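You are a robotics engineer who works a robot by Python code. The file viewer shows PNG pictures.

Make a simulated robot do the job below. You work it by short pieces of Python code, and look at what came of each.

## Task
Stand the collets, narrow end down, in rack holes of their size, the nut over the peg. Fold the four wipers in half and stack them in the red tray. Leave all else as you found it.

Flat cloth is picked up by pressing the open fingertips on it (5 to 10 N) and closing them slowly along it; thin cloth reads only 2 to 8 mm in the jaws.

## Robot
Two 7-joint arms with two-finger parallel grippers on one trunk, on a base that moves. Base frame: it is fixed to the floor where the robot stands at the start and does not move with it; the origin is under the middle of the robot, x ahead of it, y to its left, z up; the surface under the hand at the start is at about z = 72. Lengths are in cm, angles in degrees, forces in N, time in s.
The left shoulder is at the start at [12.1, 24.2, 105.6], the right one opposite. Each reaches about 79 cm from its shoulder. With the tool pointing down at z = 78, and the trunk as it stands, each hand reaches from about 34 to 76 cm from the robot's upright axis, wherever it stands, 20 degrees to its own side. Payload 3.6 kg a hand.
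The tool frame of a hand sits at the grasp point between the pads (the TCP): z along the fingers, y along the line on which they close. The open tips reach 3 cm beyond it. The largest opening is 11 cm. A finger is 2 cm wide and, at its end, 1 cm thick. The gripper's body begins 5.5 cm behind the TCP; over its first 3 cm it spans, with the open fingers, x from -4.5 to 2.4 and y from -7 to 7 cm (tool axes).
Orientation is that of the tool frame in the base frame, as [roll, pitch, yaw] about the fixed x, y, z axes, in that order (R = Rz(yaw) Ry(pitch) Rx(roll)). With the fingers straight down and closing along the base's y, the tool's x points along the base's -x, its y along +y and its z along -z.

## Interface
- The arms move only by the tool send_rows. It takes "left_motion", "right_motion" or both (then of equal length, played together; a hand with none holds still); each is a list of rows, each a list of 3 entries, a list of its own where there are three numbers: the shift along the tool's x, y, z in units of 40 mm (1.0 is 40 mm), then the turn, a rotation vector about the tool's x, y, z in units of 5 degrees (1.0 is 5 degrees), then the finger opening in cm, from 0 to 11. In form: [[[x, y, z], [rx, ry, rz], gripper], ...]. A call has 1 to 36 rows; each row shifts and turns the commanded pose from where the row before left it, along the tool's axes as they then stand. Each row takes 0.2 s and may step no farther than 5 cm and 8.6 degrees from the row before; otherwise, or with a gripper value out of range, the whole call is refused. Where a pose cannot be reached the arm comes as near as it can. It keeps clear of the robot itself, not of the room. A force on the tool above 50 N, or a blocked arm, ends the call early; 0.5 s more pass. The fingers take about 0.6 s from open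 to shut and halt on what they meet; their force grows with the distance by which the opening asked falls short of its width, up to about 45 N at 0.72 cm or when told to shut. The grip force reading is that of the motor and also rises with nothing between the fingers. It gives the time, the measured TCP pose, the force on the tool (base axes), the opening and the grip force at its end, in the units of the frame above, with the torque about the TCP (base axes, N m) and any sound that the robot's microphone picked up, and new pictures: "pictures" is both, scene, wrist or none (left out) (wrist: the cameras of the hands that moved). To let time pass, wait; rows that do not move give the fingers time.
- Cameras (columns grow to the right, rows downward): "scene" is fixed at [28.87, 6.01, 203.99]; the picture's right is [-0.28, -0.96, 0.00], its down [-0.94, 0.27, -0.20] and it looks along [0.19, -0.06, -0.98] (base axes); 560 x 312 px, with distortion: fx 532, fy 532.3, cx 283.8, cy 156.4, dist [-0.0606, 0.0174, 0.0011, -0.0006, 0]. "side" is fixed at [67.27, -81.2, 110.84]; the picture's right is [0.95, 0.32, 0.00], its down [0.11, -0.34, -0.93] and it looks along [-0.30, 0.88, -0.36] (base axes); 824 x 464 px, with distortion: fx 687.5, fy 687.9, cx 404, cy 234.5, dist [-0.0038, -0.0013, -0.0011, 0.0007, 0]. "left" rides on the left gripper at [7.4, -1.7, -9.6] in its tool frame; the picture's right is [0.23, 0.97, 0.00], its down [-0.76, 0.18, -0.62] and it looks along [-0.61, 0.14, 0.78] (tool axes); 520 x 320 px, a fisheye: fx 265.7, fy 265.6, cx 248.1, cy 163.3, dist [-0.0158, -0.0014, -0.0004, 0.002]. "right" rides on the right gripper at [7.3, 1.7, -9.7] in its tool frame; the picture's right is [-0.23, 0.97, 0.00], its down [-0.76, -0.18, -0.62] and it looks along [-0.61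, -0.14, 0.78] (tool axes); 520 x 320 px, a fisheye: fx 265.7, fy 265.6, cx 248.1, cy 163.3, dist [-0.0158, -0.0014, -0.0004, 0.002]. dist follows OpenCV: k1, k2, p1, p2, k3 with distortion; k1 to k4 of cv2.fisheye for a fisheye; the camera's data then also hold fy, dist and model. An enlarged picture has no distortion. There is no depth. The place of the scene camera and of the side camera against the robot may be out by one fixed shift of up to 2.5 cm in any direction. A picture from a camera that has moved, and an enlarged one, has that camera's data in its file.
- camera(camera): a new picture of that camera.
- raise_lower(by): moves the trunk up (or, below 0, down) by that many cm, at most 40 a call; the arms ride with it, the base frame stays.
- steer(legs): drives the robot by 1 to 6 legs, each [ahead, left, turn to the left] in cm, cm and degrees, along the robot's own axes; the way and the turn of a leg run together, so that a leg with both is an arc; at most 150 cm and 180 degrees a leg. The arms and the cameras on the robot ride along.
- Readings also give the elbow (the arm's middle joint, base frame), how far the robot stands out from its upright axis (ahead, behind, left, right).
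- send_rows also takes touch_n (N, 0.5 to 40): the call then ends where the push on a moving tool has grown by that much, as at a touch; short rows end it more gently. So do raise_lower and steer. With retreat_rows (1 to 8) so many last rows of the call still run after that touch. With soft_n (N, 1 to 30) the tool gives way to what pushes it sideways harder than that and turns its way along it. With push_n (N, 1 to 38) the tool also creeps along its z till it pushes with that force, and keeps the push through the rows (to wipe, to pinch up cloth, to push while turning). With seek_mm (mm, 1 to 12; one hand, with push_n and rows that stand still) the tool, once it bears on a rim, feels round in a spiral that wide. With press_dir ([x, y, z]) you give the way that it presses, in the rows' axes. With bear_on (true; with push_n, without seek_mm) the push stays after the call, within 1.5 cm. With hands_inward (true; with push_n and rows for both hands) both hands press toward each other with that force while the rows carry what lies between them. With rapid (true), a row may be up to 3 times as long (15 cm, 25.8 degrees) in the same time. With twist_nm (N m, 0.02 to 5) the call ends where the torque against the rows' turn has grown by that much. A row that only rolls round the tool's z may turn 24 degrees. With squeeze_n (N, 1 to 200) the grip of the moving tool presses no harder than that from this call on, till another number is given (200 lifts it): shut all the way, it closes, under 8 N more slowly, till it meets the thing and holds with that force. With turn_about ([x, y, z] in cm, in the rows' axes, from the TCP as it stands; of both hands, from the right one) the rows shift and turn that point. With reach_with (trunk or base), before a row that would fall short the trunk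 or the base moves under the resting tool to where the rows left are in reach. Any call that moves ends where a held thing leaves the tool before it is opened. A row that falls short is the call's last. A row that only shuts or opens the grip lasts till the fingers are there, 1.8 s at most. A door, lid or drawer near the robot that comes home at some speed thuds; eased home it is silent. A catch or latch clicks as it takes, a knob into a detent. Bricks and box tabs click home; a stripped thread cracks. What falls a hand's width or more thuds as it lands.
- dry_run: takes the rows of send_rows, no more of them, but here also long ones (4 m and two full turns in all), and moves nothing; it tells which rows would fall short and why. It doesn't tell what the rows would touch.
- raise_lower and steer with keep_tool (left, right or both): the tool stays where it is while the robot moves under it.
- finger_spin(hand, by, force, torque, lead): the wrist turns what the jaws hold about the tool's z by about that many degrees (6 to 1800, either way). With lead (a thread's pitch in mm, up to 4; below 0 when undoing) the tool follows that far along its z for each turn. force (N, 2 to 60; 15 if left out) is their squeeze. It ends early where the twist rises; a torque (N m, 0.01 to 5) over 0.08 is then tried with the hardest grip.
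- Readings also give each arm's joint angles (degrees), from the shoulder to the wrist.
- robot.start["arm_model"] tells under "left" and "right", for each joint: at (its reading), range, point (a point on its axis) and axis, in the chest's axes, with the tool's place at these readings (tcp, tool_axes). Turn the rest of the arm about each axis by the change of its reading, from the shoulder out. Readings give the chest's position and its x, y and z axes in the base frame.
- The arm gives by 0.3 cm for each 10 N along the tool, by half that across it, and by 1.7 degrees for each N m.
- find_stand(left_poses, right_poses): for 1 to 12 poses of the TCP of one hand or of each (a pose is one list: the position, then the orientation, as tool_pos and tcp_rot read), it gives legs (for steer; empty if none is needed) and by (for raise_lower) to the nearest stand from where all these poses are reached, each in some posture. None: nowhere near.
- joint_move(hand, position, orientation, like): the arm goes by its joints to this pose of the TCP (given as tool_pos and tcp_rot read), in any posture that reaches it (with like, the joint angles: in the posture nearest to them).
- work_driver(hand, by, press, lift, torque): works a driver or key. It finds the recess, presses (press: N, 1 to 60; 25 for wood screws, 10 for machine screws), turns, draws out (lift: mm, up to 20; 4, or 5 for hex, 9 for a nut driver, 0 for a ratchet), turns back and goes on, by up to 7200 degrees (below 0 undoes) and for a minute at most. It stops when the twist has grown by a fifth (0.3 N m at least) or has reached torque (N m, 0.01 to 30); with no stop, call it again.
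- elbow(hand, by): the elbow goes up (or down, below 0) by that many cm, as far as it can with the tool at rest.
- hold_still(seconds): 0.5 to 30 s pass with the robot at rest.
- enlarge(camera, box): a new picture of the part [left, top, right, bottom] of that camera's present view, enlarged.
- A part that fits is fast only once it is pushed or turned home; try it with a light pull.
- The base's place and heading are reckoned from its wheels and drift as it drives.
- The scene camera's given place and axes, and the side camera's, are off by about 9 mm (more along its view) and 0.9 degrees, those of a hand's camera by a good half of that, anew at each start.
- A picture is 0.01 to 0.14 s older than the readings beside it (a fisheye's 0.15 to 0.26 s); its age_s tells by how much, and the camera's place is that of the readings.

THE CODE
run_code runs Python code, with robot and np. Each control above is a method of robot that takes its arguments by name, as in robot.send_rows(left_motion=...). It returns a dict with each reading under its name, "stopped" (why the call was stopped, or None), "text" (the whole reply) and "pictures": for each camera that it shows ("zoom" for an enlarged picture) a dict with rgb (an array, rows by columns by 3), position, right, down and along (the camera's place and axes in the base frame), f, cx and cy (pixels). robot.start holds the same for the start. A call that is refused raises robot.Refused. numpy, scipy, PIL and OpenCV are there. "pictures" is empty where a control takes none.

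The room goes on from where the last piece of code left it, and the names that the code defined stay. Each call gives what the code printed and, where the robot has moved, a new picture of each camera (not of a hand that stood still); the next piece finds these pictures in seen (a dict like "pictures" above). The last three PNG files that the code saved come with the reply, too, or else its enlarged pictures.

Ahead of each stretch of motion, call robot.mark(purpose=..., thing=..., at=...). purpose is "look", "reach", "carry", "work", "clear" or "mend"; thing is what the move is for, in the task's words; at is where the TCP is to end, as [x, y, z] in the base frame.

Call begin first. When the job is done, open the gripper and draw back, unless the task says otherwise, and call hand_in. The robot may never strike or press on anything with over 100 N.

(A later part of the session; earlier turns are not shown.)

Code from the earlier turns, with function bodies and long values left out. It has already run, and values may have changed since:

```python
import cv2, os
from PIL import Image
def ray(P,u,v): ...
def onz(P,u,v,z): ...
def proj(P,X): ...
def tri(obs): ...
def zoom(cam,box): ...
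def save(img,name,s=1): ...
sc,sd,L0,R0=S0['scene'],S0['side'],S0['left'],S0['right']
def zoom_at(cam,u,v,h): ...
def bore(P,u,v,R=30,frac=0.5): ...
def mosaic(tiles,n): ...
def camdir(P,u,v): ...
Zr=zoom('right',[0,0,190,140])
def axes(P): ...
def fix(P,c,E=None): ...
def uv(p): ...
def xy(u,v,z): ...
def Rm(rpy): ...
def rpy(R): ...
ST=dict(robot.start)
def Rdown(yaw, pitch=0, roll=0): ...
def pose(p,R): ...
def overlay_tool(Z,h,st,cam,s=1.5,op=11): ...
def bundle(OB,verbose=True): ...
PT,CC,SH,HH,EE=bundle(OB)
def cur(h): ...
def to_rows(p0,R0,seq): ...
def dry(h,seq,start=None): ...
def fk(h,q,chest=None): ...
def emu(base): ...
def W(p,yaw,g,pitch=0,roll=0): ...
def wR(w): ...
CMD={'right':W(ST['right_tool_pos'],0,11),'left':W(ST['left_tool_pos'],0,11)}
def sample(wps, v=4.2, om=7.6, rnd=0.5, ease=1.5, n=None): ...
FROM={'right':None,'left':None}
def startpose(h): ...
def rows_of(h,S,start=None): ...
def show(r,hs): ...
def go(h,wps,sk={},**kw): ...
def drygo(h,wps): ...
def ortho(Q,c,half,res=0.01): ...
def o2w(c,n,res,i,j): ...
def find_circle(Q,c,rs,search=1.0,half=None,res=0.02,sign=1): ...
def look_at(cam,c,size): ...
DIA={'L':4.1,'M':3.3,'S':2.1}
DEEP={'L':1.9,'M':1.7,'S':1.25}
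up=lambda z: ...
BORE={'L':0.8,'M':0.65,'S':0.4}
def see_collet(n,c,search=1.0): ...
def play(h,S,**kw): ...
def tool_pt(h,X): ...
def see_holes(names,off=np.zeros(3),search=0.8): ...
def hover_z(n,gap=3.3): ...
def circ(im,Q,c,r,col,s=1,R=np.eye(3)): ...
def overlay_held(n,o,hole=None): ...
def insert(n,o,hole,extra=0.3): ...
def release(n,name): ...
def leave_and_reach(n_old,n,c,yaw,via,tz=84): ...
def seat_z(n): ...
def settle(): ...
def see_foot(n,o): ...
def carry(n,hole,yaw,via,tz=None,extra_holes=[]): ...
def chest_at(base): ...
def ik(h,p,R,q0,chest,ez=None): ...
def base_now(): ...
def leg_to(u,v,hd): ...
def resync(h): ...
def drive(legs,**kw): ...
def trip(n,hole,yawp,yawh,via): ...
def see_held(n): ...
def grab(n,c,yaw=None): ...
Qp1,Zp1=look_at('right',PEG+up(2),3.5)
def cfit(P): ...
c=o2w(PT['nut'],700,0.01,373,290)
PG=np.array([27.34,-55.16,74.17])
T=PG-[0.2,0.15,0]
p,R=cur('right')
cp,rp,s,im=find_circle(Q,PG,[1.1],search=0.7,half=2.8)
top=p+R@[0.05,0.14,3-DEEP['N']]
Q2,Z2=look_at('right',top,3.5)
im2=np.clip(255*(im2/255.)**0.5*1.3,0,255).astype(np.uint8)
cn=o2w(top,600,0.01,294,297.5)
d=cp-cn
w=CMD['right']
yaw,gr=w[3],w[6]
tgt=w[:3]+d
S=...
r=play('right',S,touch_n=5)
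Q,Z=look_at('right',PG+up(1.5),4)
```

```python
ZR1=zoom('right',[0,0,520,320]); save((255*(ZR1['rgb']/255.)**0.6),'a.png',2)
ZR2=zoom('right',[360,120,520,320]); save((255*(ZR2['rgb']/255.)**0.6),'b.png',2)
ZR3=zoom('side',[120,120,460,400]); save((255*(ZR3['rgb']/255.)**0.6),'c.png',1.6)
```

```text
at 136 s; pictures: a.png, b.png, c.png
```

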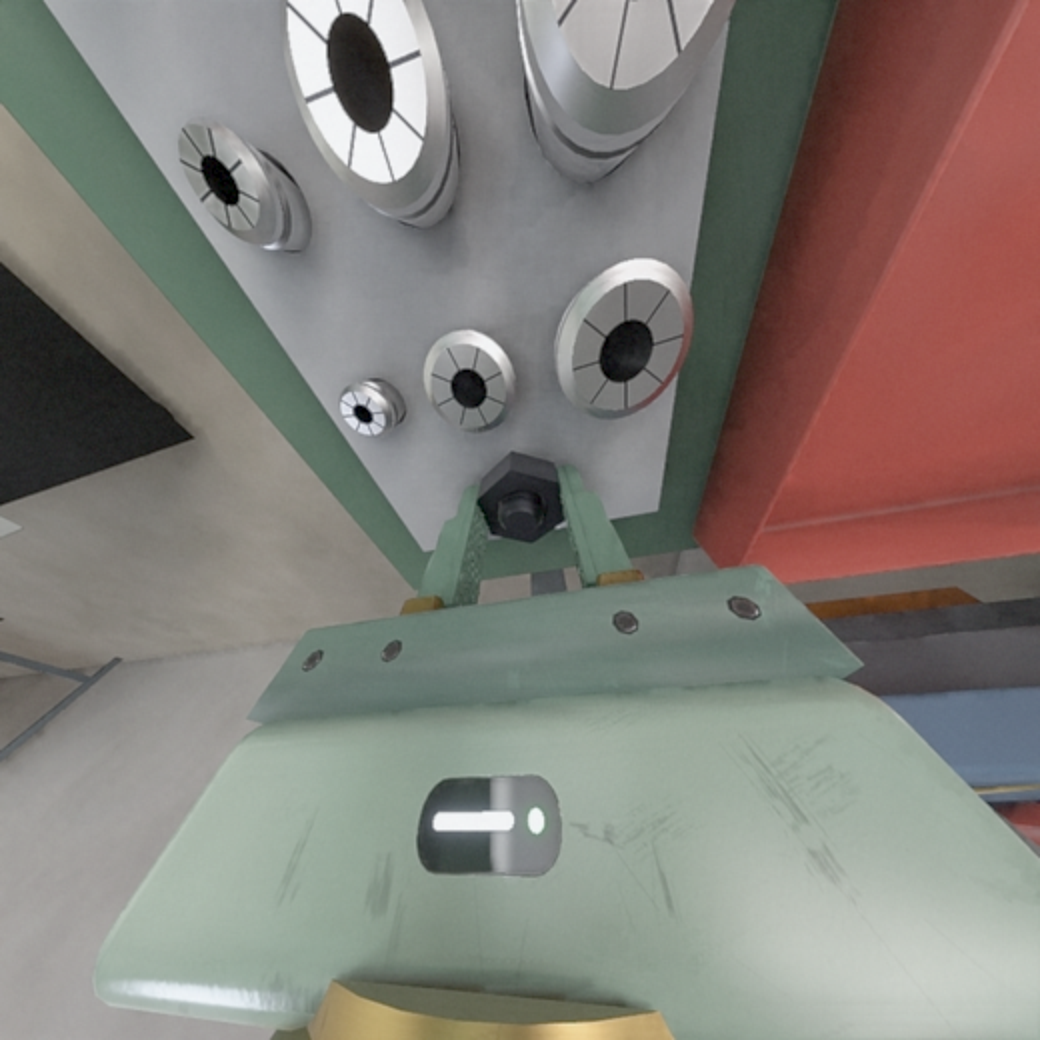

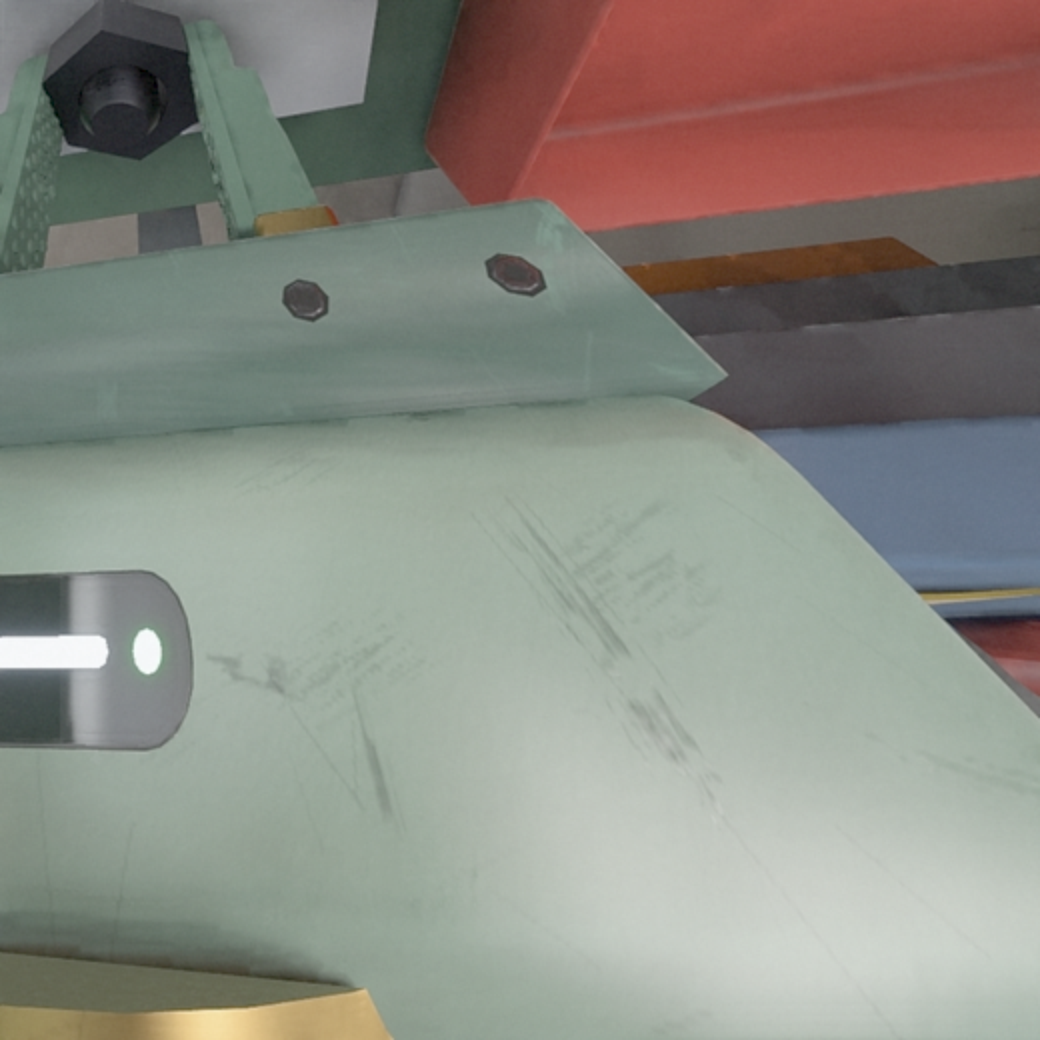

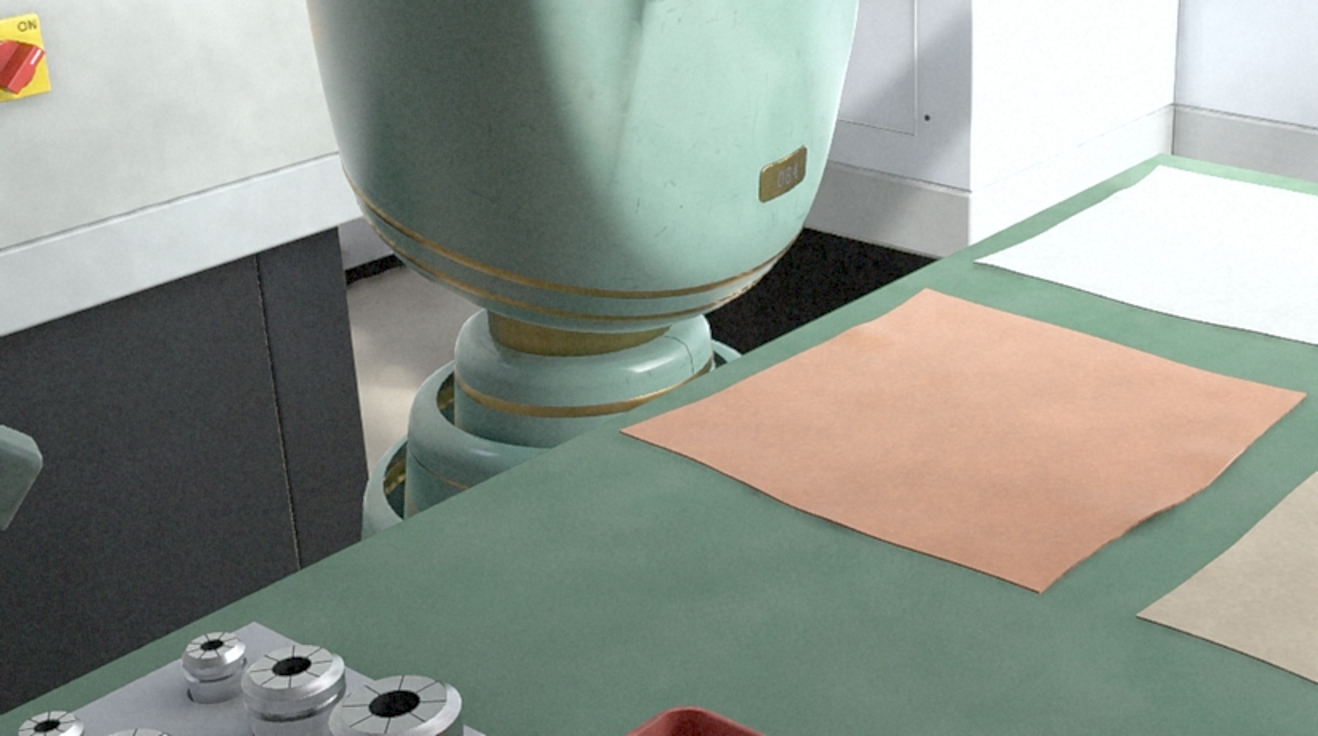

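```python
import glob
fs=sorted(glob.glob('*right*')); print(fs)
im=Image.open(fs[1]); print(im.info)
```

```text
[]
Traceback (most recent call last):
  File "code47", line 4, in <module>
    im=Image.open(fs[1]); print(im.info)
                  ~~^^^
IndexError: list index out of range
at 136 s; pictures: none, as the robot has not moved
```

```python
Pn=robot.camera(camera='right')['pictures']['right']; p,R=cur('right')
MNT=(R.T@(Pn['position']-p),R.T@axes(Pn))
def fake(pos,yaw):
    Rr=Rdown(yaw); Q=dict(Pn); Q['position']=np.array(pos)+Rr@MNT[0]; Q['right'],Q['down'],Q['along']=(Rr@MNT[1]).T; return fix(Q,'right')
def az(Q,a,b):
    o,w=ray(Q,a,b); o=uv(o); w=uv(w); return o,round(np.degrees(np.arctan2(w[1],w[0])),1),round(np.degrees(np.arcsin(w[2])),1)
for Q,pts in [(fake([33.37,-51.1,83.14],-61),[(114,180),(141,186),(95,225),(118,232)]),(fake([27.19,-55.17,83.63],-106),[(259,190),(288,180),(260,238),(296,235)]),(fix(ZR2,'right'),[(68,107),(98,104)]),(fix(Zr,'right'),[(0,372),(0,425),(60,425),(95,495)])]:
    print([az(Q,*q) for q in pts])
save((255*(Zr['rgb'][300:,:260]/255.)**0.55),'a.png',4)
Z=zoom('scene',[470,0,560,200]); save((255*(Z['rgb']/255.)**0.55),'b.png',2)
print('black corner',uv(onz(fix(ZR1,'right'),193/2,438/2,0)),uv(onz(fix(ZR1,'right'),0,262/2,0)))
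```

```text
[(array([ 42.26, -33.64,  91.79]), np.float64(-98.4), np.float64(-40.3)), (array([ 42.26, -33.64,  91.79]), np.float64(-90.7), np.float64(-41.8)), (array([ 42.26, -33.64,  91.79]), np.float64(-97.7), np.float64(-30.0)), (array([ 42.26, -33.64,  91.79]), np.float64(-91.8), np.float64(-30.8))]
[(array([ 43.06, -38.4 ,  92.28]), np.float64(-100.6), np.float64(-45.9)), (array([ 43.06, -38.4 ,  92.28]), np.float64(-91.2), np.float64(-47.4)), (array([ 43.06, -38.4 ,  92.28]), np.float64(-100.8), np.float64(-35.5)), (array([ 43.06, -38.4 ,  92.28]), np.float64(-91.3), np.float64(-35.4))]
[(array([ 43.1 , -38.71,  86.25]), np.float64(-100.7), np.float64(-39.0)), (array([ 43.1 , -38.71,  86.25]), np.float64(-90.7), np.float64(-39.1))]
[(array([ 33.78,  -5.37, 101.38]), np.float64(-85.2), np.float64(-29.6)), (array([ 33.78,  -5.37, 101.38]), np.float64(-80.9), np.float64(-26.7)), (array([ 33.78,  -5.37, 101.38]), np.float64(-80.0), np.float64(-29.4)), (array([ 33.78,  -5.37, 101.38]), np.float64(-72.7), np.float64(-26.4))]
black corner [-78.43 -41.34   0.  ] [-78.9    3.84   0.  ]
at 136 s; pictures: a.png, b.png
```

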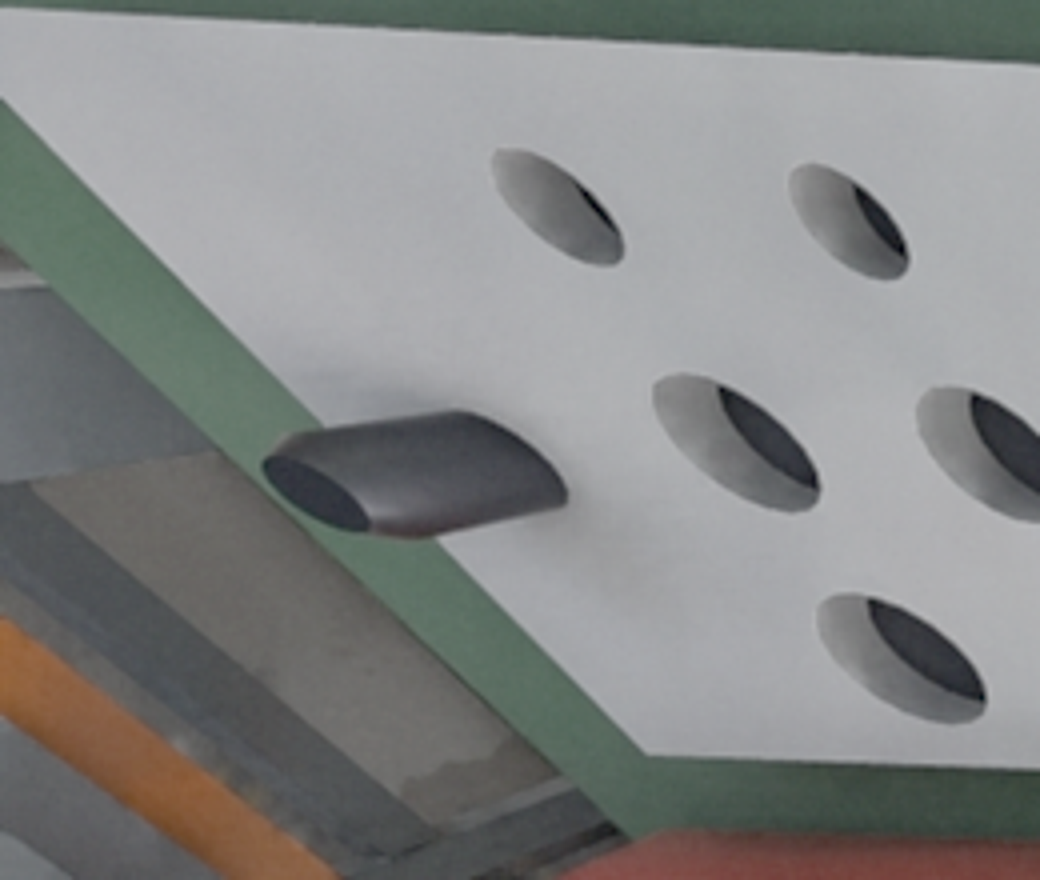

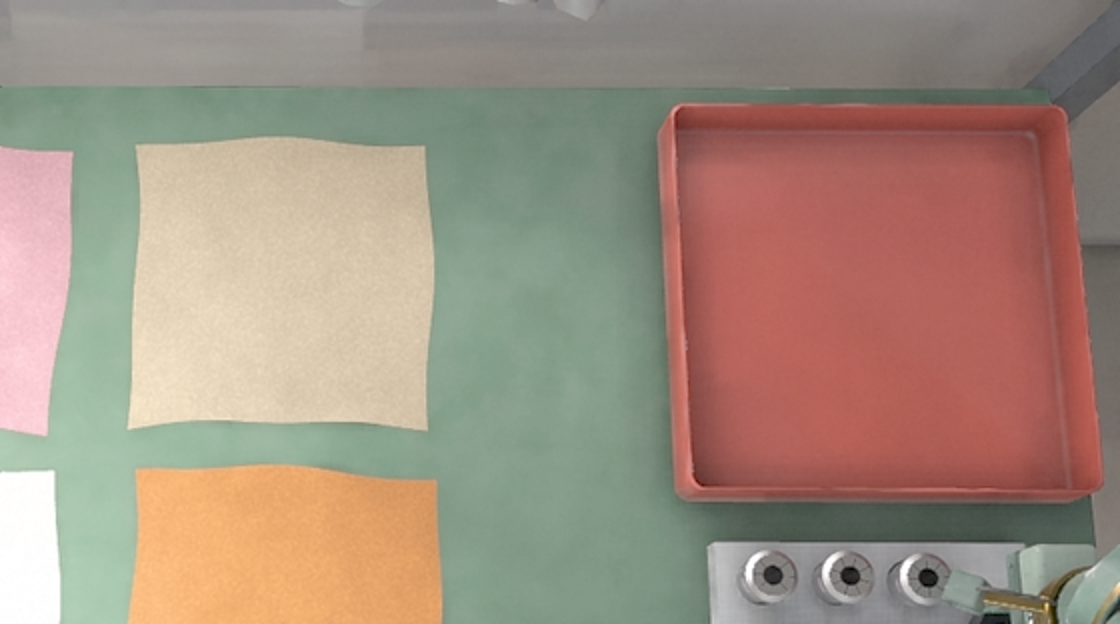

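```python
Zs=dict(ZR1); 
for k in('position','right','down','along'): Zs[k]=R0[k]
Zs=fix(Zs,'right'); Zn=fix(ZR1,'right')
def vz(Q,a,b):
    o,w=ray(Q,a/2,b/2); o=uv(o); w=uv(w); return o[1:],w[1:]/np.linalg.norm(w[1:]),round(np.degrees(np.arctan2(w[2],-w[1])),1),round(np.degrees(np.arctan2(w[1],w[0])),1)
print('start'); 
for nm,q in dict(or1=(0,435),or2=(205,598),grey=(0,480),blue_lo=(0,515),blue_lo2=(265,683),yel=(55,623),yel2=(0,605),rag=(190,680),rag2=(0,660),rag3=(0,708),blue_hi=(200,702)).items(): print(nm,vz(Zs,*q))
print('now')
for nm,q in dict(or1=(810,605),or2=(960,589),dark=(1040,600),grey=(1040,626),blue_lo=(1040,688),blue_lo2=(890,697),yel=(975,790),rag=(1000,806),rag3=(1040,850),b1=(860,690),b2=(1040,855),b3=(250,730),b4=(100,965)).items(): print(nm,vz(Zn,*q))
def inter(a,b):
    t=np.linalg.solve(np.c_[a[1],-b[1]],b[0]-a[0]); return a[0]+t[0]*a[1]
print(inter(vz(Zs,0,515),vz(Zn,1040,688)),inter(vz(Zs,0,435),vz(Zn,960,589)),inter(vz(Zs,55,623),vz(Zn,975,790)),inter(vz(Zs,0,660),vz(Zn,1000,806)))
```

```text
start
or1 (array([ -5.37, 101.38]), array([-0.9 , -0.43]), np.float64(-25.5), np.float64(-78.5))
or2 (array([ -5.37, 101.38]), array([-0.91, -0.42]), np.float64(-25.0), np.float64(-53.7))
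grey (array([ -5.37, 101.38]), array([-0.92, -0.39]), np.float64(-22.9), np.float64(-74.8))
blue_lo (array([ -5.37, 101.38]), array([-0.93, -0.36]), np.float64(-20.8), np.float64(-71.9))
blue_lo2 (array([ -5.37, 101.38]), array([-0.94, -0.34]), np.float64(-20.1), np.float64(-40.2))
yel (array([ -5.37, 101.38]), array([-0.96, -0.27]), np.float64(-15.7), np.float64(-61.3))
yel2 (array([ -5.37, 101.38]), array([-0.96, -0.26]), np.float64(-15.2), np.float64(-65.1))
rag (array([ -5.37, 101.38]), array([-0.96, -0.28]), np.float64(-16.0), np.float64(-47.8))
rag2 (array([ -5.37, 101.38]), array([-0.98, -0.2 ]), np.float64(-11.6), np.float64(-61.1))
rag3 (array([ -5.37, 101.38]), array([-0.99, -0.15]), np.float64(-8.4), np.float64(-57.9))
blue_hi (array([ -5.37, 101.38]), array([-0.97, -0.24]), np.float64(-14.1), np.float64(-45.2))
now
or1 (array([-38.71,  86.25]), array([-0.9 , -0.44]), np.float64(-26.2), np.float64(-50.4))
or2 (array([-38.71,  86.25]), array([-0.9 , -0.44]), np.float64(-26.0), np.float64(-38.6))
dark (array([-38.71,  86.25]), array([-0.92, -0.39]), np.float64(-23.2), np.float64(-35.9))
grey (array([-38.71,  86.25]), array([-0.94, -0.34]), np.float64(-19.7), np.float64(-37.8))
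blue_lo (array([-38.71,  86.25]), array([-0.98, -0.21]), np.float64(-12.3), np.float64(-42.1))
blue_lo2 (array([-38.71,  86.25]), array([-0.98, -0.21]), np.float64(-12.3), np.float64(-51.6))
yel (array([-38.71,  86.25]), array([-1.  , -0.05]), np.float64(-2.9), np.float64(-52.1))
rag (array([-38.71,  86.25]), array([-1.  , -0.03]), np.float64(-1.6), np.float64(-51.6))
rag3 (array([-38.71,  86.25]), array([-1.  ,  0.03]), np.float64(1.6), np.float64(-51.8))
b1 (array([-38.71,  86.25]), array([-0.97, -0.23]), np.float64(-13.4), np.float64(-53.5))
b2 (array([-38.71,  86.25]), array([-1.  ,  0.03]), np.float64(1.9), np.float64(-52.1))
b3 (array([-38.71,  86.25]), array([-0.97, -0.24]), np.float64(-13.6), np.float64(-144.1))
b4 (array([-38.71,  86.25]), array([-0.98,  0.22]), np.float64(12.7), np.float64(-143.6))
[-53.64  83.  ] [-101.27   55.71] [-63.82  85.  ] [-85.05  84.98]
at 136 s; pictures: none, as the robot has not moved
```

```python
w=CMD['right'].copy()
for (u,v,z,yaw,pit) in[(23,-47,91,-92,25),(24,-45,90,-100,25)]:
    print(drygo('right',[W(w[:3]+up(6),-106,5),W(xy(u,v,z),yaw,5,pit),W(xy(40,-22,88),-106,5,5)]))
def dry2(SL,SR):
    return robot.dry_run(left_motion=rows_of('left',SL),right_motion=rows_of('right',SR))['text']
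# emulate a square stand: poses given in the robot's own frame
b,cpos,hd=base_now(); Rb=Rm([0,0,hd]); b0=cpos-Rb@[10.2,0,0]; b0[2]=0
def own(a,l,z): return b0+Rb@[a,l,z]
for sep in (22,21,20,18):
    SL=[W(own(45,22,88),hd+45,4)]+[W(own(a,sep/2,z),hd+90,4) for a,z in[(40,80),(40,75.2),(40,92),(67,92),(68,75.2),(57,76)]]
    SR=[W(own(35,-45,88),-106,4)]+[W(own(a,-sep/2,z),hd-90,4) for a,z in[(40,80),(40,75.2),(40,92),(67,92),(68,75.2),(57,76)]]
    print(sep,dry2(SL,SR))
```

```text
every row is in reach
every row is in reach
22 left hand would fall short: row 2, 3, 4 (row 2: joint 3, 7 at its end (1 is at the shoulder); short by 3.6 cm and 11.0 degrees; another posture of the arm reaches the last pose; with reach_with the robot looks for a place from which the rows are in reach)
21 left hand would fall short: row 2, 3, 4 (row 2: joint 3, 7 at its end (1 is at the shoulder); short by 3.7 cm and 11.0 degrees; another posture of the arm reaches the last pose; with reach_with the robot looks for a place from which the rows are in reach)
20 left hand would fall short: row 2, 3, 4 (row 2: joint 3, 7 at its end (1 is at the shoulder); short by 3.6 cm and 11.0 degrees; another posture of the arm reaches the last pose; with reach_with the robot looks for a place from which the rows are in reach)
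18 left hand would fall short: row 2, 3, 4 (row 2: joint 3, 7 at its end (1 is at the shoulder); short by 3.7 cm and 11.0 degrees; another posture of the arm reaches the last pose; with reach_with the robot looks for a place from which the rows are in reach)
at 136 s; pictures: scene, side
```

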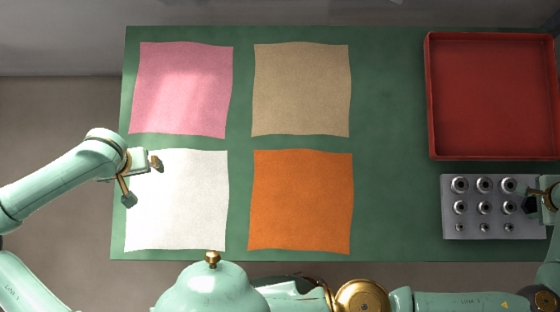

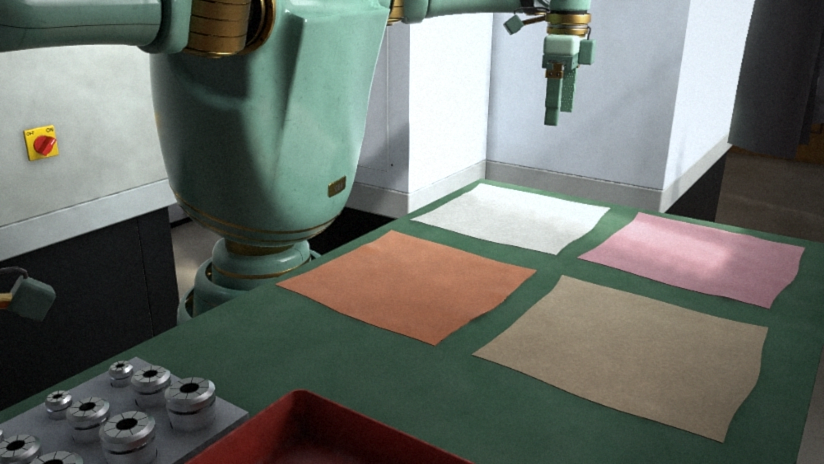

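```python
for sep,off in ((21,0),(21,-4),(21,4),(21,-7)):
    pl=[(40,80),(40,75.2),(40,92),(67,92),(67.5,75.2),(67,86),(57,76)]
    SL=[W(own(45,22,88),hd-45,4)]+[W(own(a,off+sep/2,z),hd-90,4) for a,z in pl]
    SR=[W(own(35,-45,88),-106,4)]+[W(own(a,off-sep/2,z),hd-90,4) for a,z in pl]
    print(sep,off,dry2(SL,SR))
```

```text
21 0 every row is in reach
21 -4 every row is in reach
21 4 every row is in reach
21 -7 every row is in reach
at 136 s; pictures: scene, side
```

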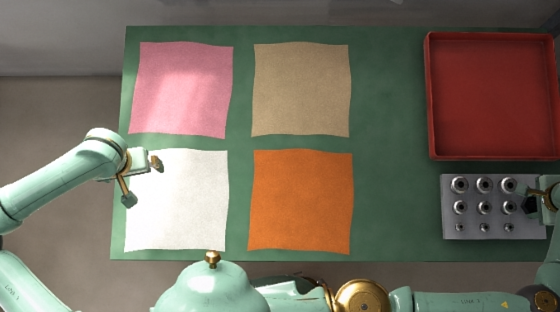

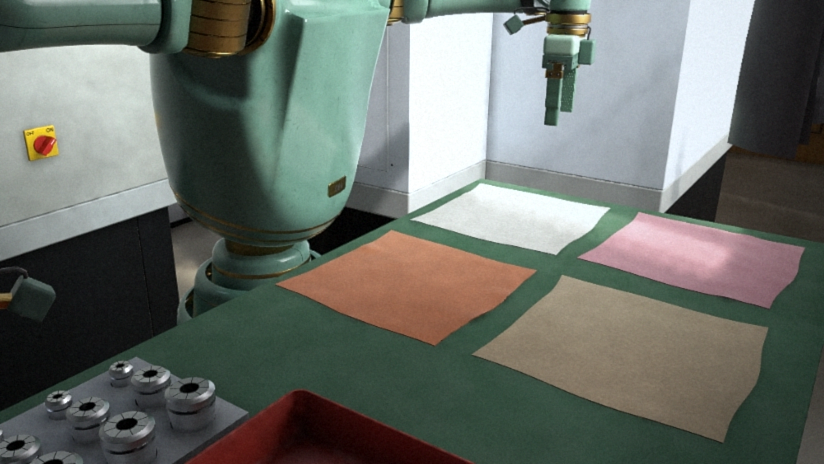

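```python
w=release('N','nut'); play('right',[w])
lk=xy(23,-44,90)
robot.mark(purpose='look',thing='room beside the red tray',at=list(map(float,lk)))
r=go('right',[W(w[:3]+up(6),-106,w[6]),W(lk,-96,4.5,25)]); settle()
ZK=zoom('right',[0,0,520,320]); save((255*(ZK['rgb']/255.)**0.6),'a.png',2)
Pk=robot.camera(camera='right')['pictures']['right']; save((255*(Pk['rgb']/255.)**0.6),'b.png',2.4)
save(zoom('scene',[430,165,560,250]),'c.png',2)
```

```text
right pos [27.12, -55.5, 77.54] rot [180.0, 0.1, 74.2] F [0.3, 0.4, -0.1] grip 5.07 0.0 q [91.6, 105.6, -101.1, 69.5, -99.8, 80.5, -141.4] err [ 0.16  0.1  -0.07] [-0.1   0.03  0.2 ]
t 136.6 stopped None chest [18.42, 19.8, 106.38] {'left_mean force': [0.1, 0.02, 0.3], 'right_mean force': [0.3, 0.33, -0.31], "right joints allow a turn about the tool's z of": [310.0, -30.0]}
right pos [10.64, -48.8, 89.66] rot [179.8, 24.4, 83.6] F [0.5, 0.4, 0.4] grip 4.48 0.1 q [23.5, 146.8, -96.2, 115.1, -16.0, 8.1, -173.4] err [ 0.57 -0.18 -0.34] [ 0.58 -0.25 -0.32]
t 140.6 stopped None chest [18.42, 19.78, 106.34] {'right hand out of reach, approached as far as the arm can': 'row 8 (row 8: joint 2, 7 at its end (1 is at the shoulder); short by 0.6 cm and 1.0 degrees)', "right joints allow a turn about the tool's z of": [360.0, -20.0]}
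at 141 s; pictures: scene, right, side, a.png, b.png, c.png
```

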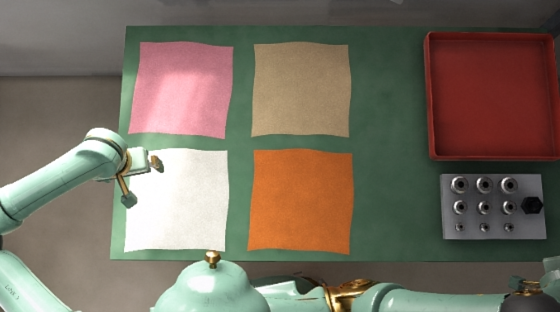

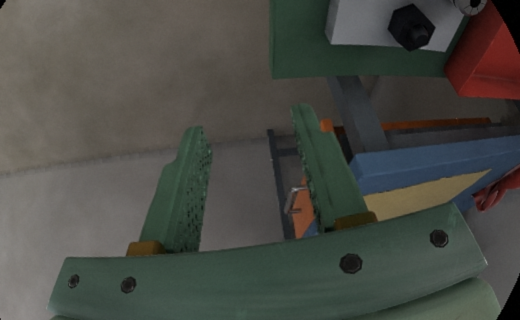

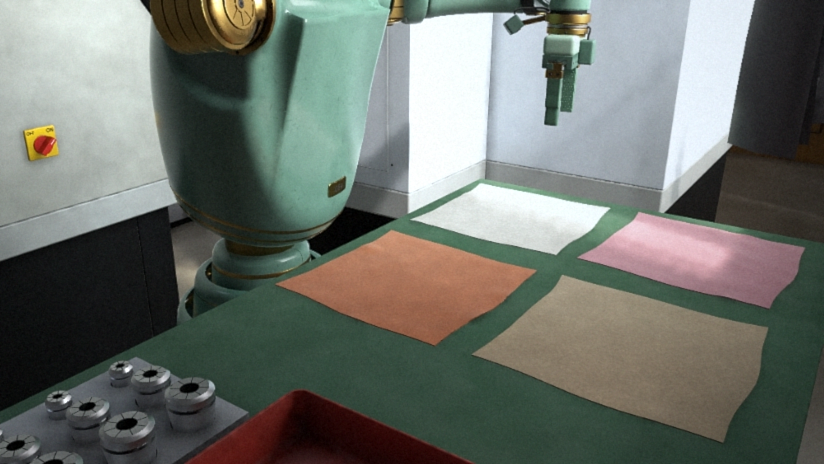

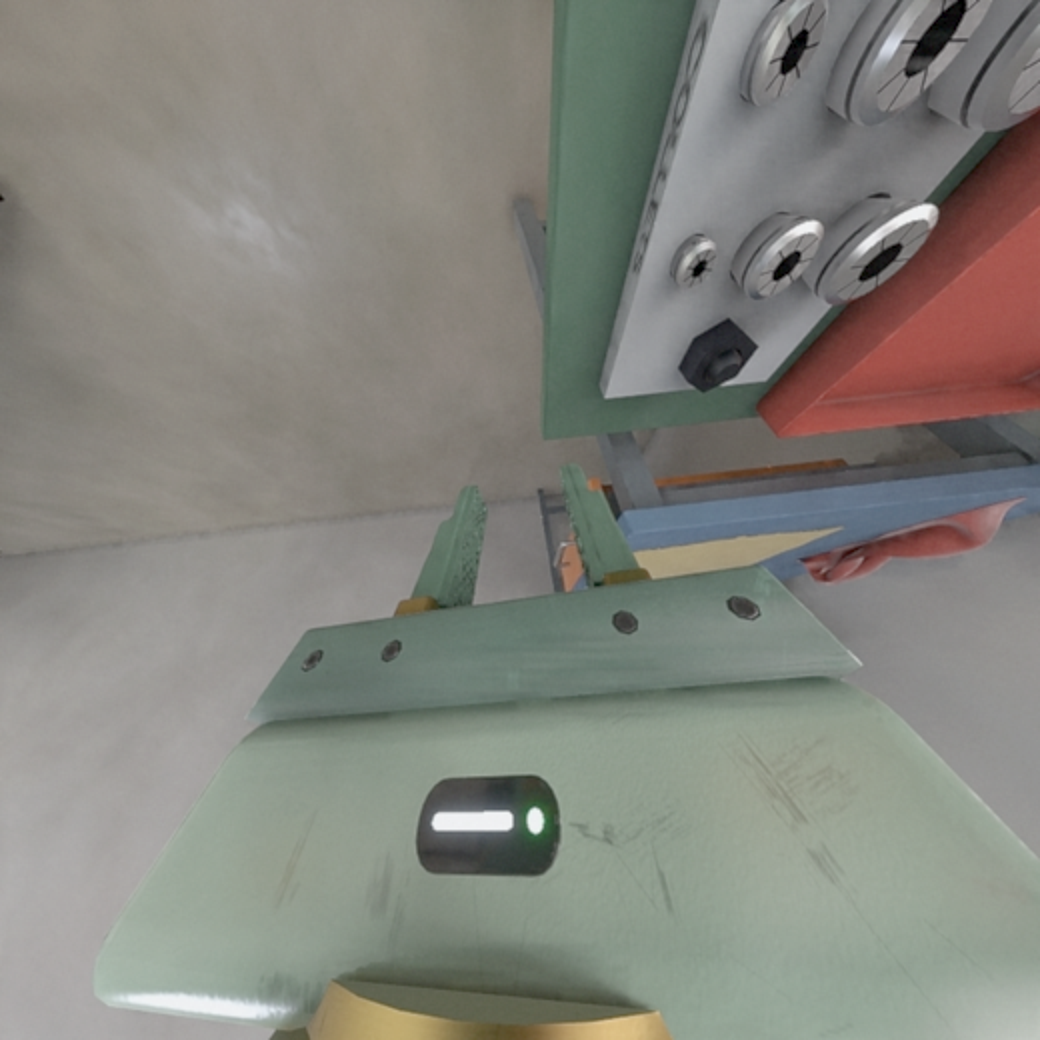

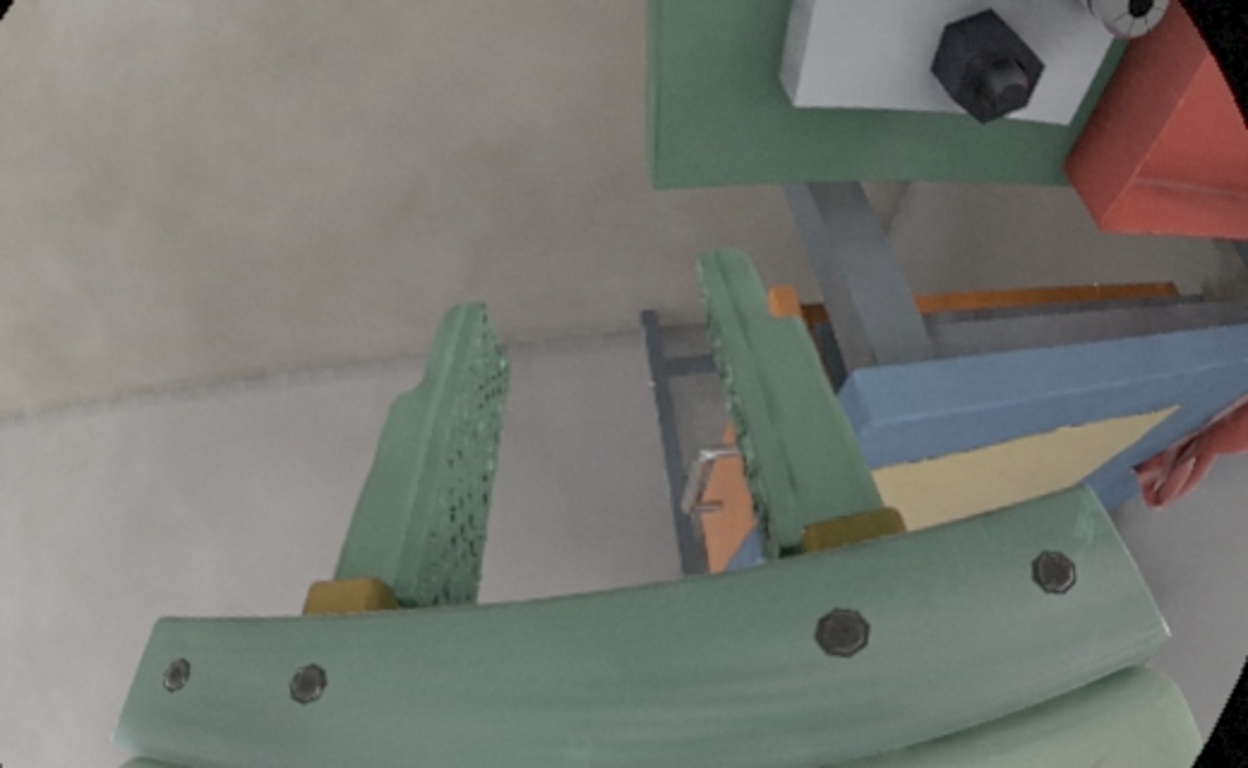

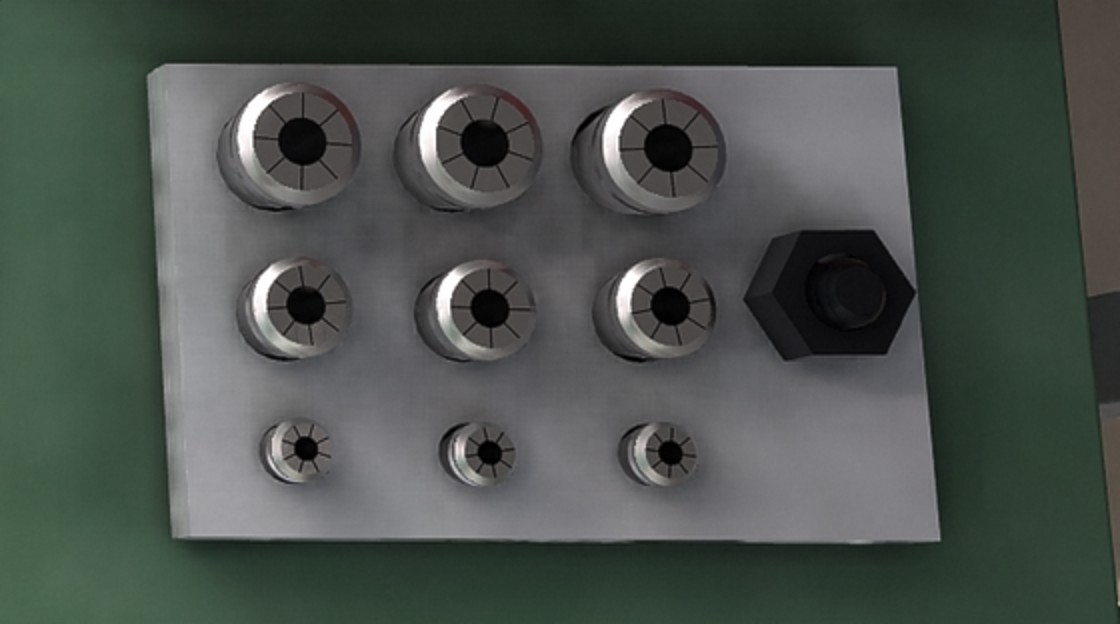

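```python
K=fix(ZK,'right')
print('leg foot',[uv(onz(K,a/2,b/2,0)) for a,b in[(513,202),(528,197),(514,212)]])
print('bench',[uv(onz(K,a/2,b/2,85.3)) for a,b in[(628,537),(1030,490),(845,527),(805,560)]])
print('table corner',uv(onz(K,545/2,438/2,72)))
def cloth_outline(cam,c,half=15,res=0.05):
    Q,Z=look_at(cam,c,half); return ortho(Q,c,half,res)
CL={}
for nm in('or','tan','wh','pink'):
    c=np.mean([PT[f'{nm}_{k}'] for k in('FL','FR','NL','NR')],0); CL[nm]=c; print(nm,uv(c))
save(mosaic([cloth_outline('scene',CL[k]) for k in('pink','tan','wh','or')],2),'a.png')
```

```text
leg foot [array([ 30.62, -49.81,   0.  ]), array([ 34.26, -49.33,   0.  ]), array([ 30.75, -51.34,   0.  ])]
bench [array([ 34.94, -58.08,  85.3 ]), array([ 77.22, -57.57,  85.3 ]), array([ 63.97, -63.07,  85.3 ]), array([ 76.26, -80.47,  85.3 ])]
table corner [ 27.91 -55.77  72.  ]
or [42.39 10.77 72.15]
tan [71.13 10.57 72.14]
wh [42.63 41.45 72.13]
pink [71.33 41.28 72.14]
at 141 s; pictures: a.png
```

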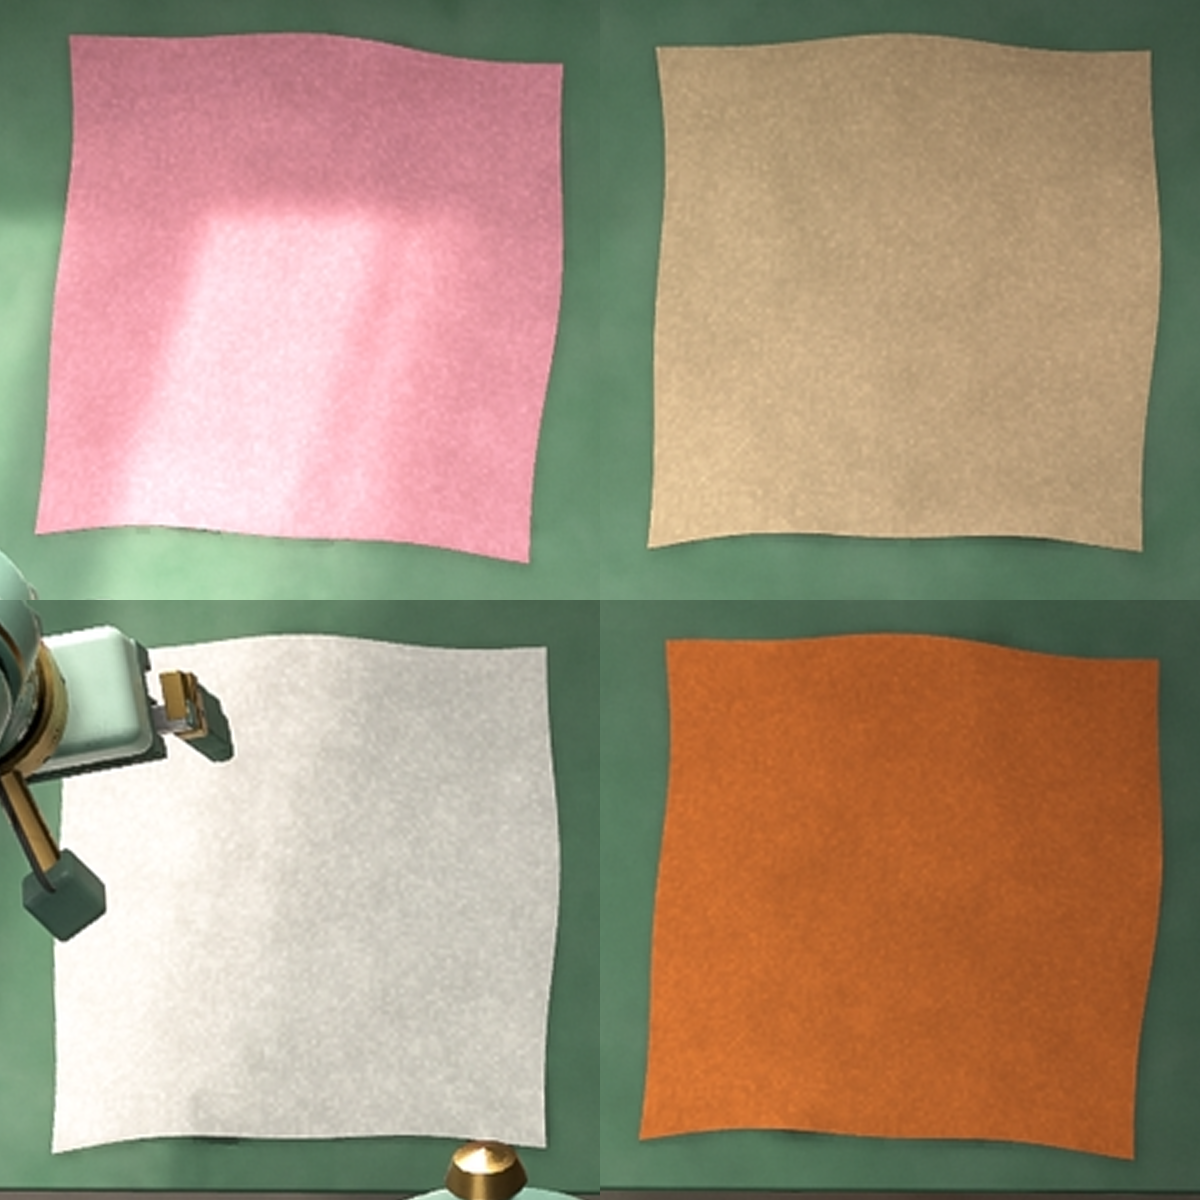

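```python
def sample2(wl,wr,**sk):
    S=sample(np.hstack([np.array([CMD['left']]+list(wl)),np.array([CMD['right']]+list(wr))]),**sk); return S[:,:7],S[:,7:]
def play2(SL,SR,**kw):
    r=robot.send_rows(left_motion=rows_of('left',SL),right_motion=rows_of('right',SR),**kw); ST.update(r)
    for h,S in(('left',SL),('right',SR)):
        CMD[h]=np.array(S[-1]); FROM[h]=(CMD[h][:3].copy(),wR(CMD[h]))
    show(r,['left','right']); print('elbows',uv(np.array(r['left_elbow'])),uv(np.array(r['right_elbow']))); return r
SEP=20.6
def grip_pts(C):
    l=(C['FL']+C['NL'])/2; r_=(C['FR']+C['NR'])/2; m=(l+r_)/2; d=l-r_; d[2]=0; d/=np.linalg.norm(d)
    return m+d*SEP/2,m-d*SEP/2,np.degrees(np.arctan2(d[1],d[0]))-180
def corners(nm): return {k:PT[f'{nm}_{k}'] for k in('FL','FR','NL','NR')}
gl,gr_,yw=grip_pts(corners('wh')); print(uv(gl),uv(gr_),yw)
gl=gl+[0.3,0.3,0]; gr_=gr_+[0.3,0.3,0]
at=lambda p,z:np.array([p[0],p[1],z])
wl0=CMD['left']
WR=[W(xy(36,-34,87),-102,5,8),W(xy(46,-12,85),yw,5),W(xy(47,12,83),yw,5),W(at(gr_,80),yw,5)]
WL=[wl0+(W(at(gl,80),yw,5)-wl0)*f for f in(0.2,0.47,0.75,1)]
SL,SR=sample2(WL,WR); print(len(SL))
ex=lambda g:[W(at(g,75.1),yw,5),W(at(g,92),yw,5)]
print(dry2(list(SL)+ex(gl),list(SR)+ex(gr_)))
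```

```text
[42.53 51.75 72.13] [42.72 31.15 72.13] -105.36877172480177
22
right hand would fall short: row 19, 20, 21, 22, 23, 24 (row 19: joint 1, 2 at its end (1 is at the shoulder); short by 3.1 cm and 0.0 degrees; another posture of the arm reaches the last pose; with reach_with the robot looks for a place from which the rows are in reach)
at 141 s; pictures: scene, side
```

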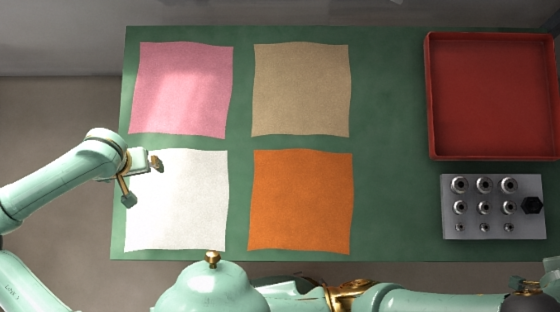

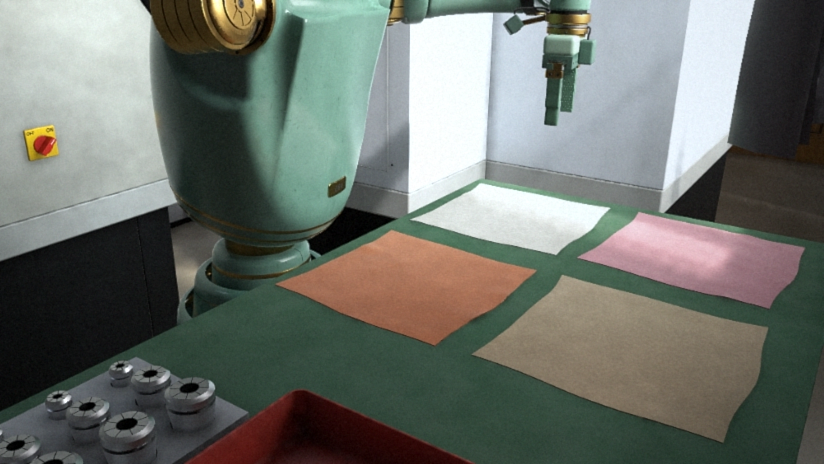

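```python
qn=np.array(ST['right_joint angles']); print(qn,uv(np.array(ST['right_elbow'])),[uv(p) for p in fk('right',qn)[2]])
ch=(np.array(ST['chest position']),np.array(ST['chest axes']).T)
tail=[W(xy(46,-12,85),yw,5),W(xy(47,12,83),yw,5),W(at(gr_,80),yw,5)]+ex(gr_)
for nm,head in dict(a=[W(xy(38,-46,86),-106,5)],b=[W(xy(30,-40,86),-106,5,0)],c=[W(xy(30,-38,96),-106,5,0)],d=[W(xy(26,-44,92),-120,5,0)]).items():
    print(nm,drygo('right',head+tail)[:170])
qt,e,pts=ik('right',xy(46,-12,88),Rdown(yw),np.array([89,90,-85,125,-125,95,-80.]),ch,ez=104); print(qt,e,uv(pts[3]))
for f in np.linspace(0,1,8):
    p,R,pts=fk('right',qn+(qt-qn)*f); print(uv(p),R[:,2],uv(pts[3]))
```

```text
[  23.5  146.8  -96.1  115.2  -16.     8.1 -173.3] [ 18.97 -19.13 130.09] [array([ 17.32,   7.36, 105.82]), array([ 18.59,   0.68, 105.82]), array([ 18.57,  -4.54, 113.59]), array([ 18.87, -19.13, 130.1 ]), array([ 20.02, -26.31, 123.73]), array([ 22.17, -36.26, 107.  ]), array([ 22.56, -38.5 , 101.98])]
a right hand would fall short: row 4, 5, 6 (row 4: joint 1, 2 at its end (1 is at the shoulder); short by 12.3 cm and 0.0 degrees; another posture of the arm reaches the la
b right hand would fall short: row 4, 5, 6 (row 4: joint 1, 2 at its end (1 is at the shoulder); short by 12.3 cm and 0.0 degrees; another posture of the arm reaches the la
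c right hand would fall short: row 1, 2, 3, 4, 5, 6 (row 1: joint 2, 7 at its end (1 is at the shoulder); short by 10.8 cm and 26.0 degrees; another posture of the arm reac
d right hand would fall short: row 4, 5, 6 (row 4: joint 1, 2 at its end (1 is at the shoulder); short by 12.4 cm and 0.0 degrees; another posture of the arm reaches the la
[  96.5    97.1   -78.48  131.12 -123.6   110.41  -81.37] 0.00011366528249591233 [ 23.55 -30.26 106.56]
[ 23.56 -43.98  89.69] [-0.04 -0.41 -0.91] [ 18.87 -19.13 130.1 ]
[ 27.1  -35.62  82.99] [ 0.11 -0.08 -0.99] [ 16.04 -22.61 126.63]
[ 30.22 -27.48  79.81] [ 0.16  0.22 -0.96] [ 14.4  -25.51 122.52]
[ 32.68 -20.96  79.  ] [ 0.1   0.41 -0.91] [ 14.06 -27.76 118.17]
[ 35.   -16.62  79.53] [-0.01  0.46 -0.89] [ 14.99 -29.35 114.02]
[ 37.93 -14.19  81.01] [-0.09  0.38 -0.92] [ 17.07 -30.27 110.49]
[ 41.74 -12.93  83.68] [-0.09  0.21 -0.97] [ 20.04 -30.55 107.92]
[ 46. -12.  88.] [ 0. -0. -1.] [ 23.55 -30.26 106.56]
at 141 s; pictures: scene, side
```

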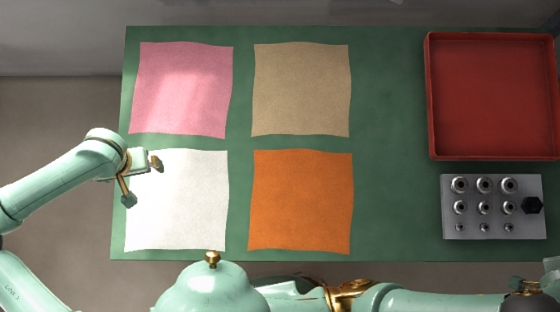

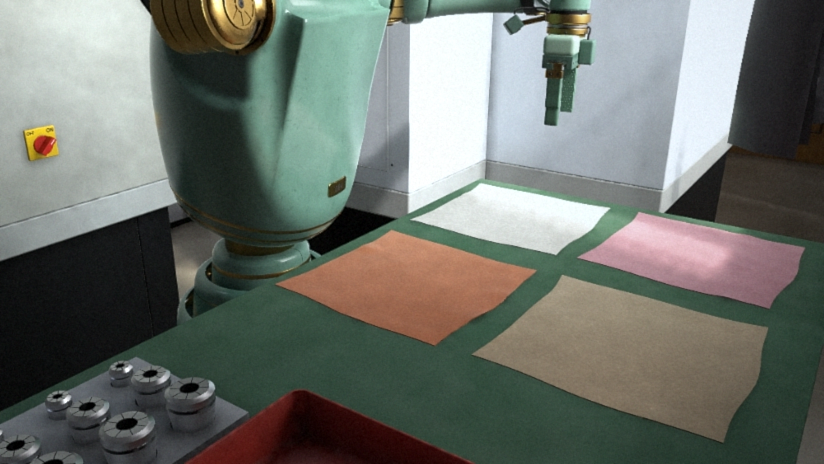

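```python
for tg in [xy(47,0,90),xy(47,10,90),xy(47,10,94)]:
    qt,e,pts=ik('right',tg,Rdown(yw),np.array([92,50,-82,125,-135,115,-50.]),ch,ez=105); print(qt,e,uv(pts[3]))
    for f in np.linspace(0,1,8):
        p,R,pts=fk('right',qn+(qt-qn)*f); print('  ',uv(p),R[:,2],uv(pts[3]))
```

```text
[  99.05   74.44  -74.95  134.68 -126.5   119.98  -60.41] 0.00014982960987112819 [ 34.96 -26.04 105.19]
   [ 23.56 -43.98  89.69] [-0.04 -0.41 -0.91] [ 18.87 -19.13 130.1 ]
   [ 27.75 -33.42  81.  ] [ 0.13  0.   -0.99] [ 16.56 -23.74 125.36]
   [ 31.35 -22.8   77.48] [ 0.15  0.36 -0.92] [ 16.   -27.22 119.86]
   [ 33.9  -14.32  77.29] [ 0.03  0.57 -0.82] [ 17.31 -29.45 114.34]
   [36.14 -8.64 78.67] [-0.13  0.59 -0.8 ] [ 20.36 -30.38 109.56]
   [39.12 -5.13 80.97] [-0.23  0.45 -0.86] [ 24.73 -30.05 106.17]
   [43.04 -2.59 84.58] [-0.18  0.23 -0.96] [ 29.84 -28.55 104.64]
   [47.  0. 90.] [ 0. -0. -1.] [ 34.96 -26.04 105.19]
[ 100.69   53.37  -76.86  131.46 -128.97  122.38  -44.1 ] 5.9075104845445286e-05 [ 43.45 -18.36 104.47]
   [ 23.56 -43.98  89.69] [-0.04 -0.41 -0.91] [ 18.87 -19.13 130.1 ]
   [ 27.92 -32.31  79.31] [ 0.13  0.05 -0.99] [ 17.05 -24.71 124.13]
   [ 31.81 -20.13  75.16] [ 0.13  0.44 -0.89] [ 17.55 -28.48 117.24]
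   [ 34.54 -10.19  75.06] [-0.03  0.65 -0.76] [ 20.45 -30.23 110.61]
   [36.91 -3.26 76.81] [-0.23  0.64 -0.74] [ 25.39 -29.91 105.36]
   [40.    1.56 79.6 ] [-0.33  0.46 -0.82] [ 31.58 -27.63 102.35]
   [43.79  5.66 83.86] [-0.24  0.22 -0.95] [ 37.97 -23.66 102.06]
   [47. 10. 90.] [ 0. -0. -1.] [ 43.45 -18.36 104.47]
[ 104.01   52.17  -72.    129.95 -127.3   129.8   -47.98] 0.00010645964517705477 [ 43.84 -17.88 105.9 ]
   [ 23.56 -43.98  89.69] [-0.04 -0.41 -0.91] [ 18.87 -19.13 130.1 ]
   [ 28.55 -32.02  79.41] [ 0.14  0.06 -0.99] [ 16.97 -24.78 124.01]
   [ 32.92 -19.62  75.75] [ 0.15  0.46 -0.87] [ 17.53 -28.57 117.02]
   [35.91 -9.67 76.28] [-0.02  0.67 -0.74] [ 20.6  -30.26 110.38]
   [38.38 -2.84 78.7 ] [-0.23  0.65 -0.73] [ 25.77 -29.82 105.29]
   [41.37  1.85 82.23] [-0.33  0.46 -0.82] [ 32.14 -27.4  102.64]
   [44.72  5.84 87.26] [-0.24  0.22 -0.95] [ 38.57 -23.29 102.88]
   [47. 10. 94.] [ 0. -0. -1.] [ 43.84 -17.88 105.9 ]
at 141 s; pictures: none, as the robot has not moved
```

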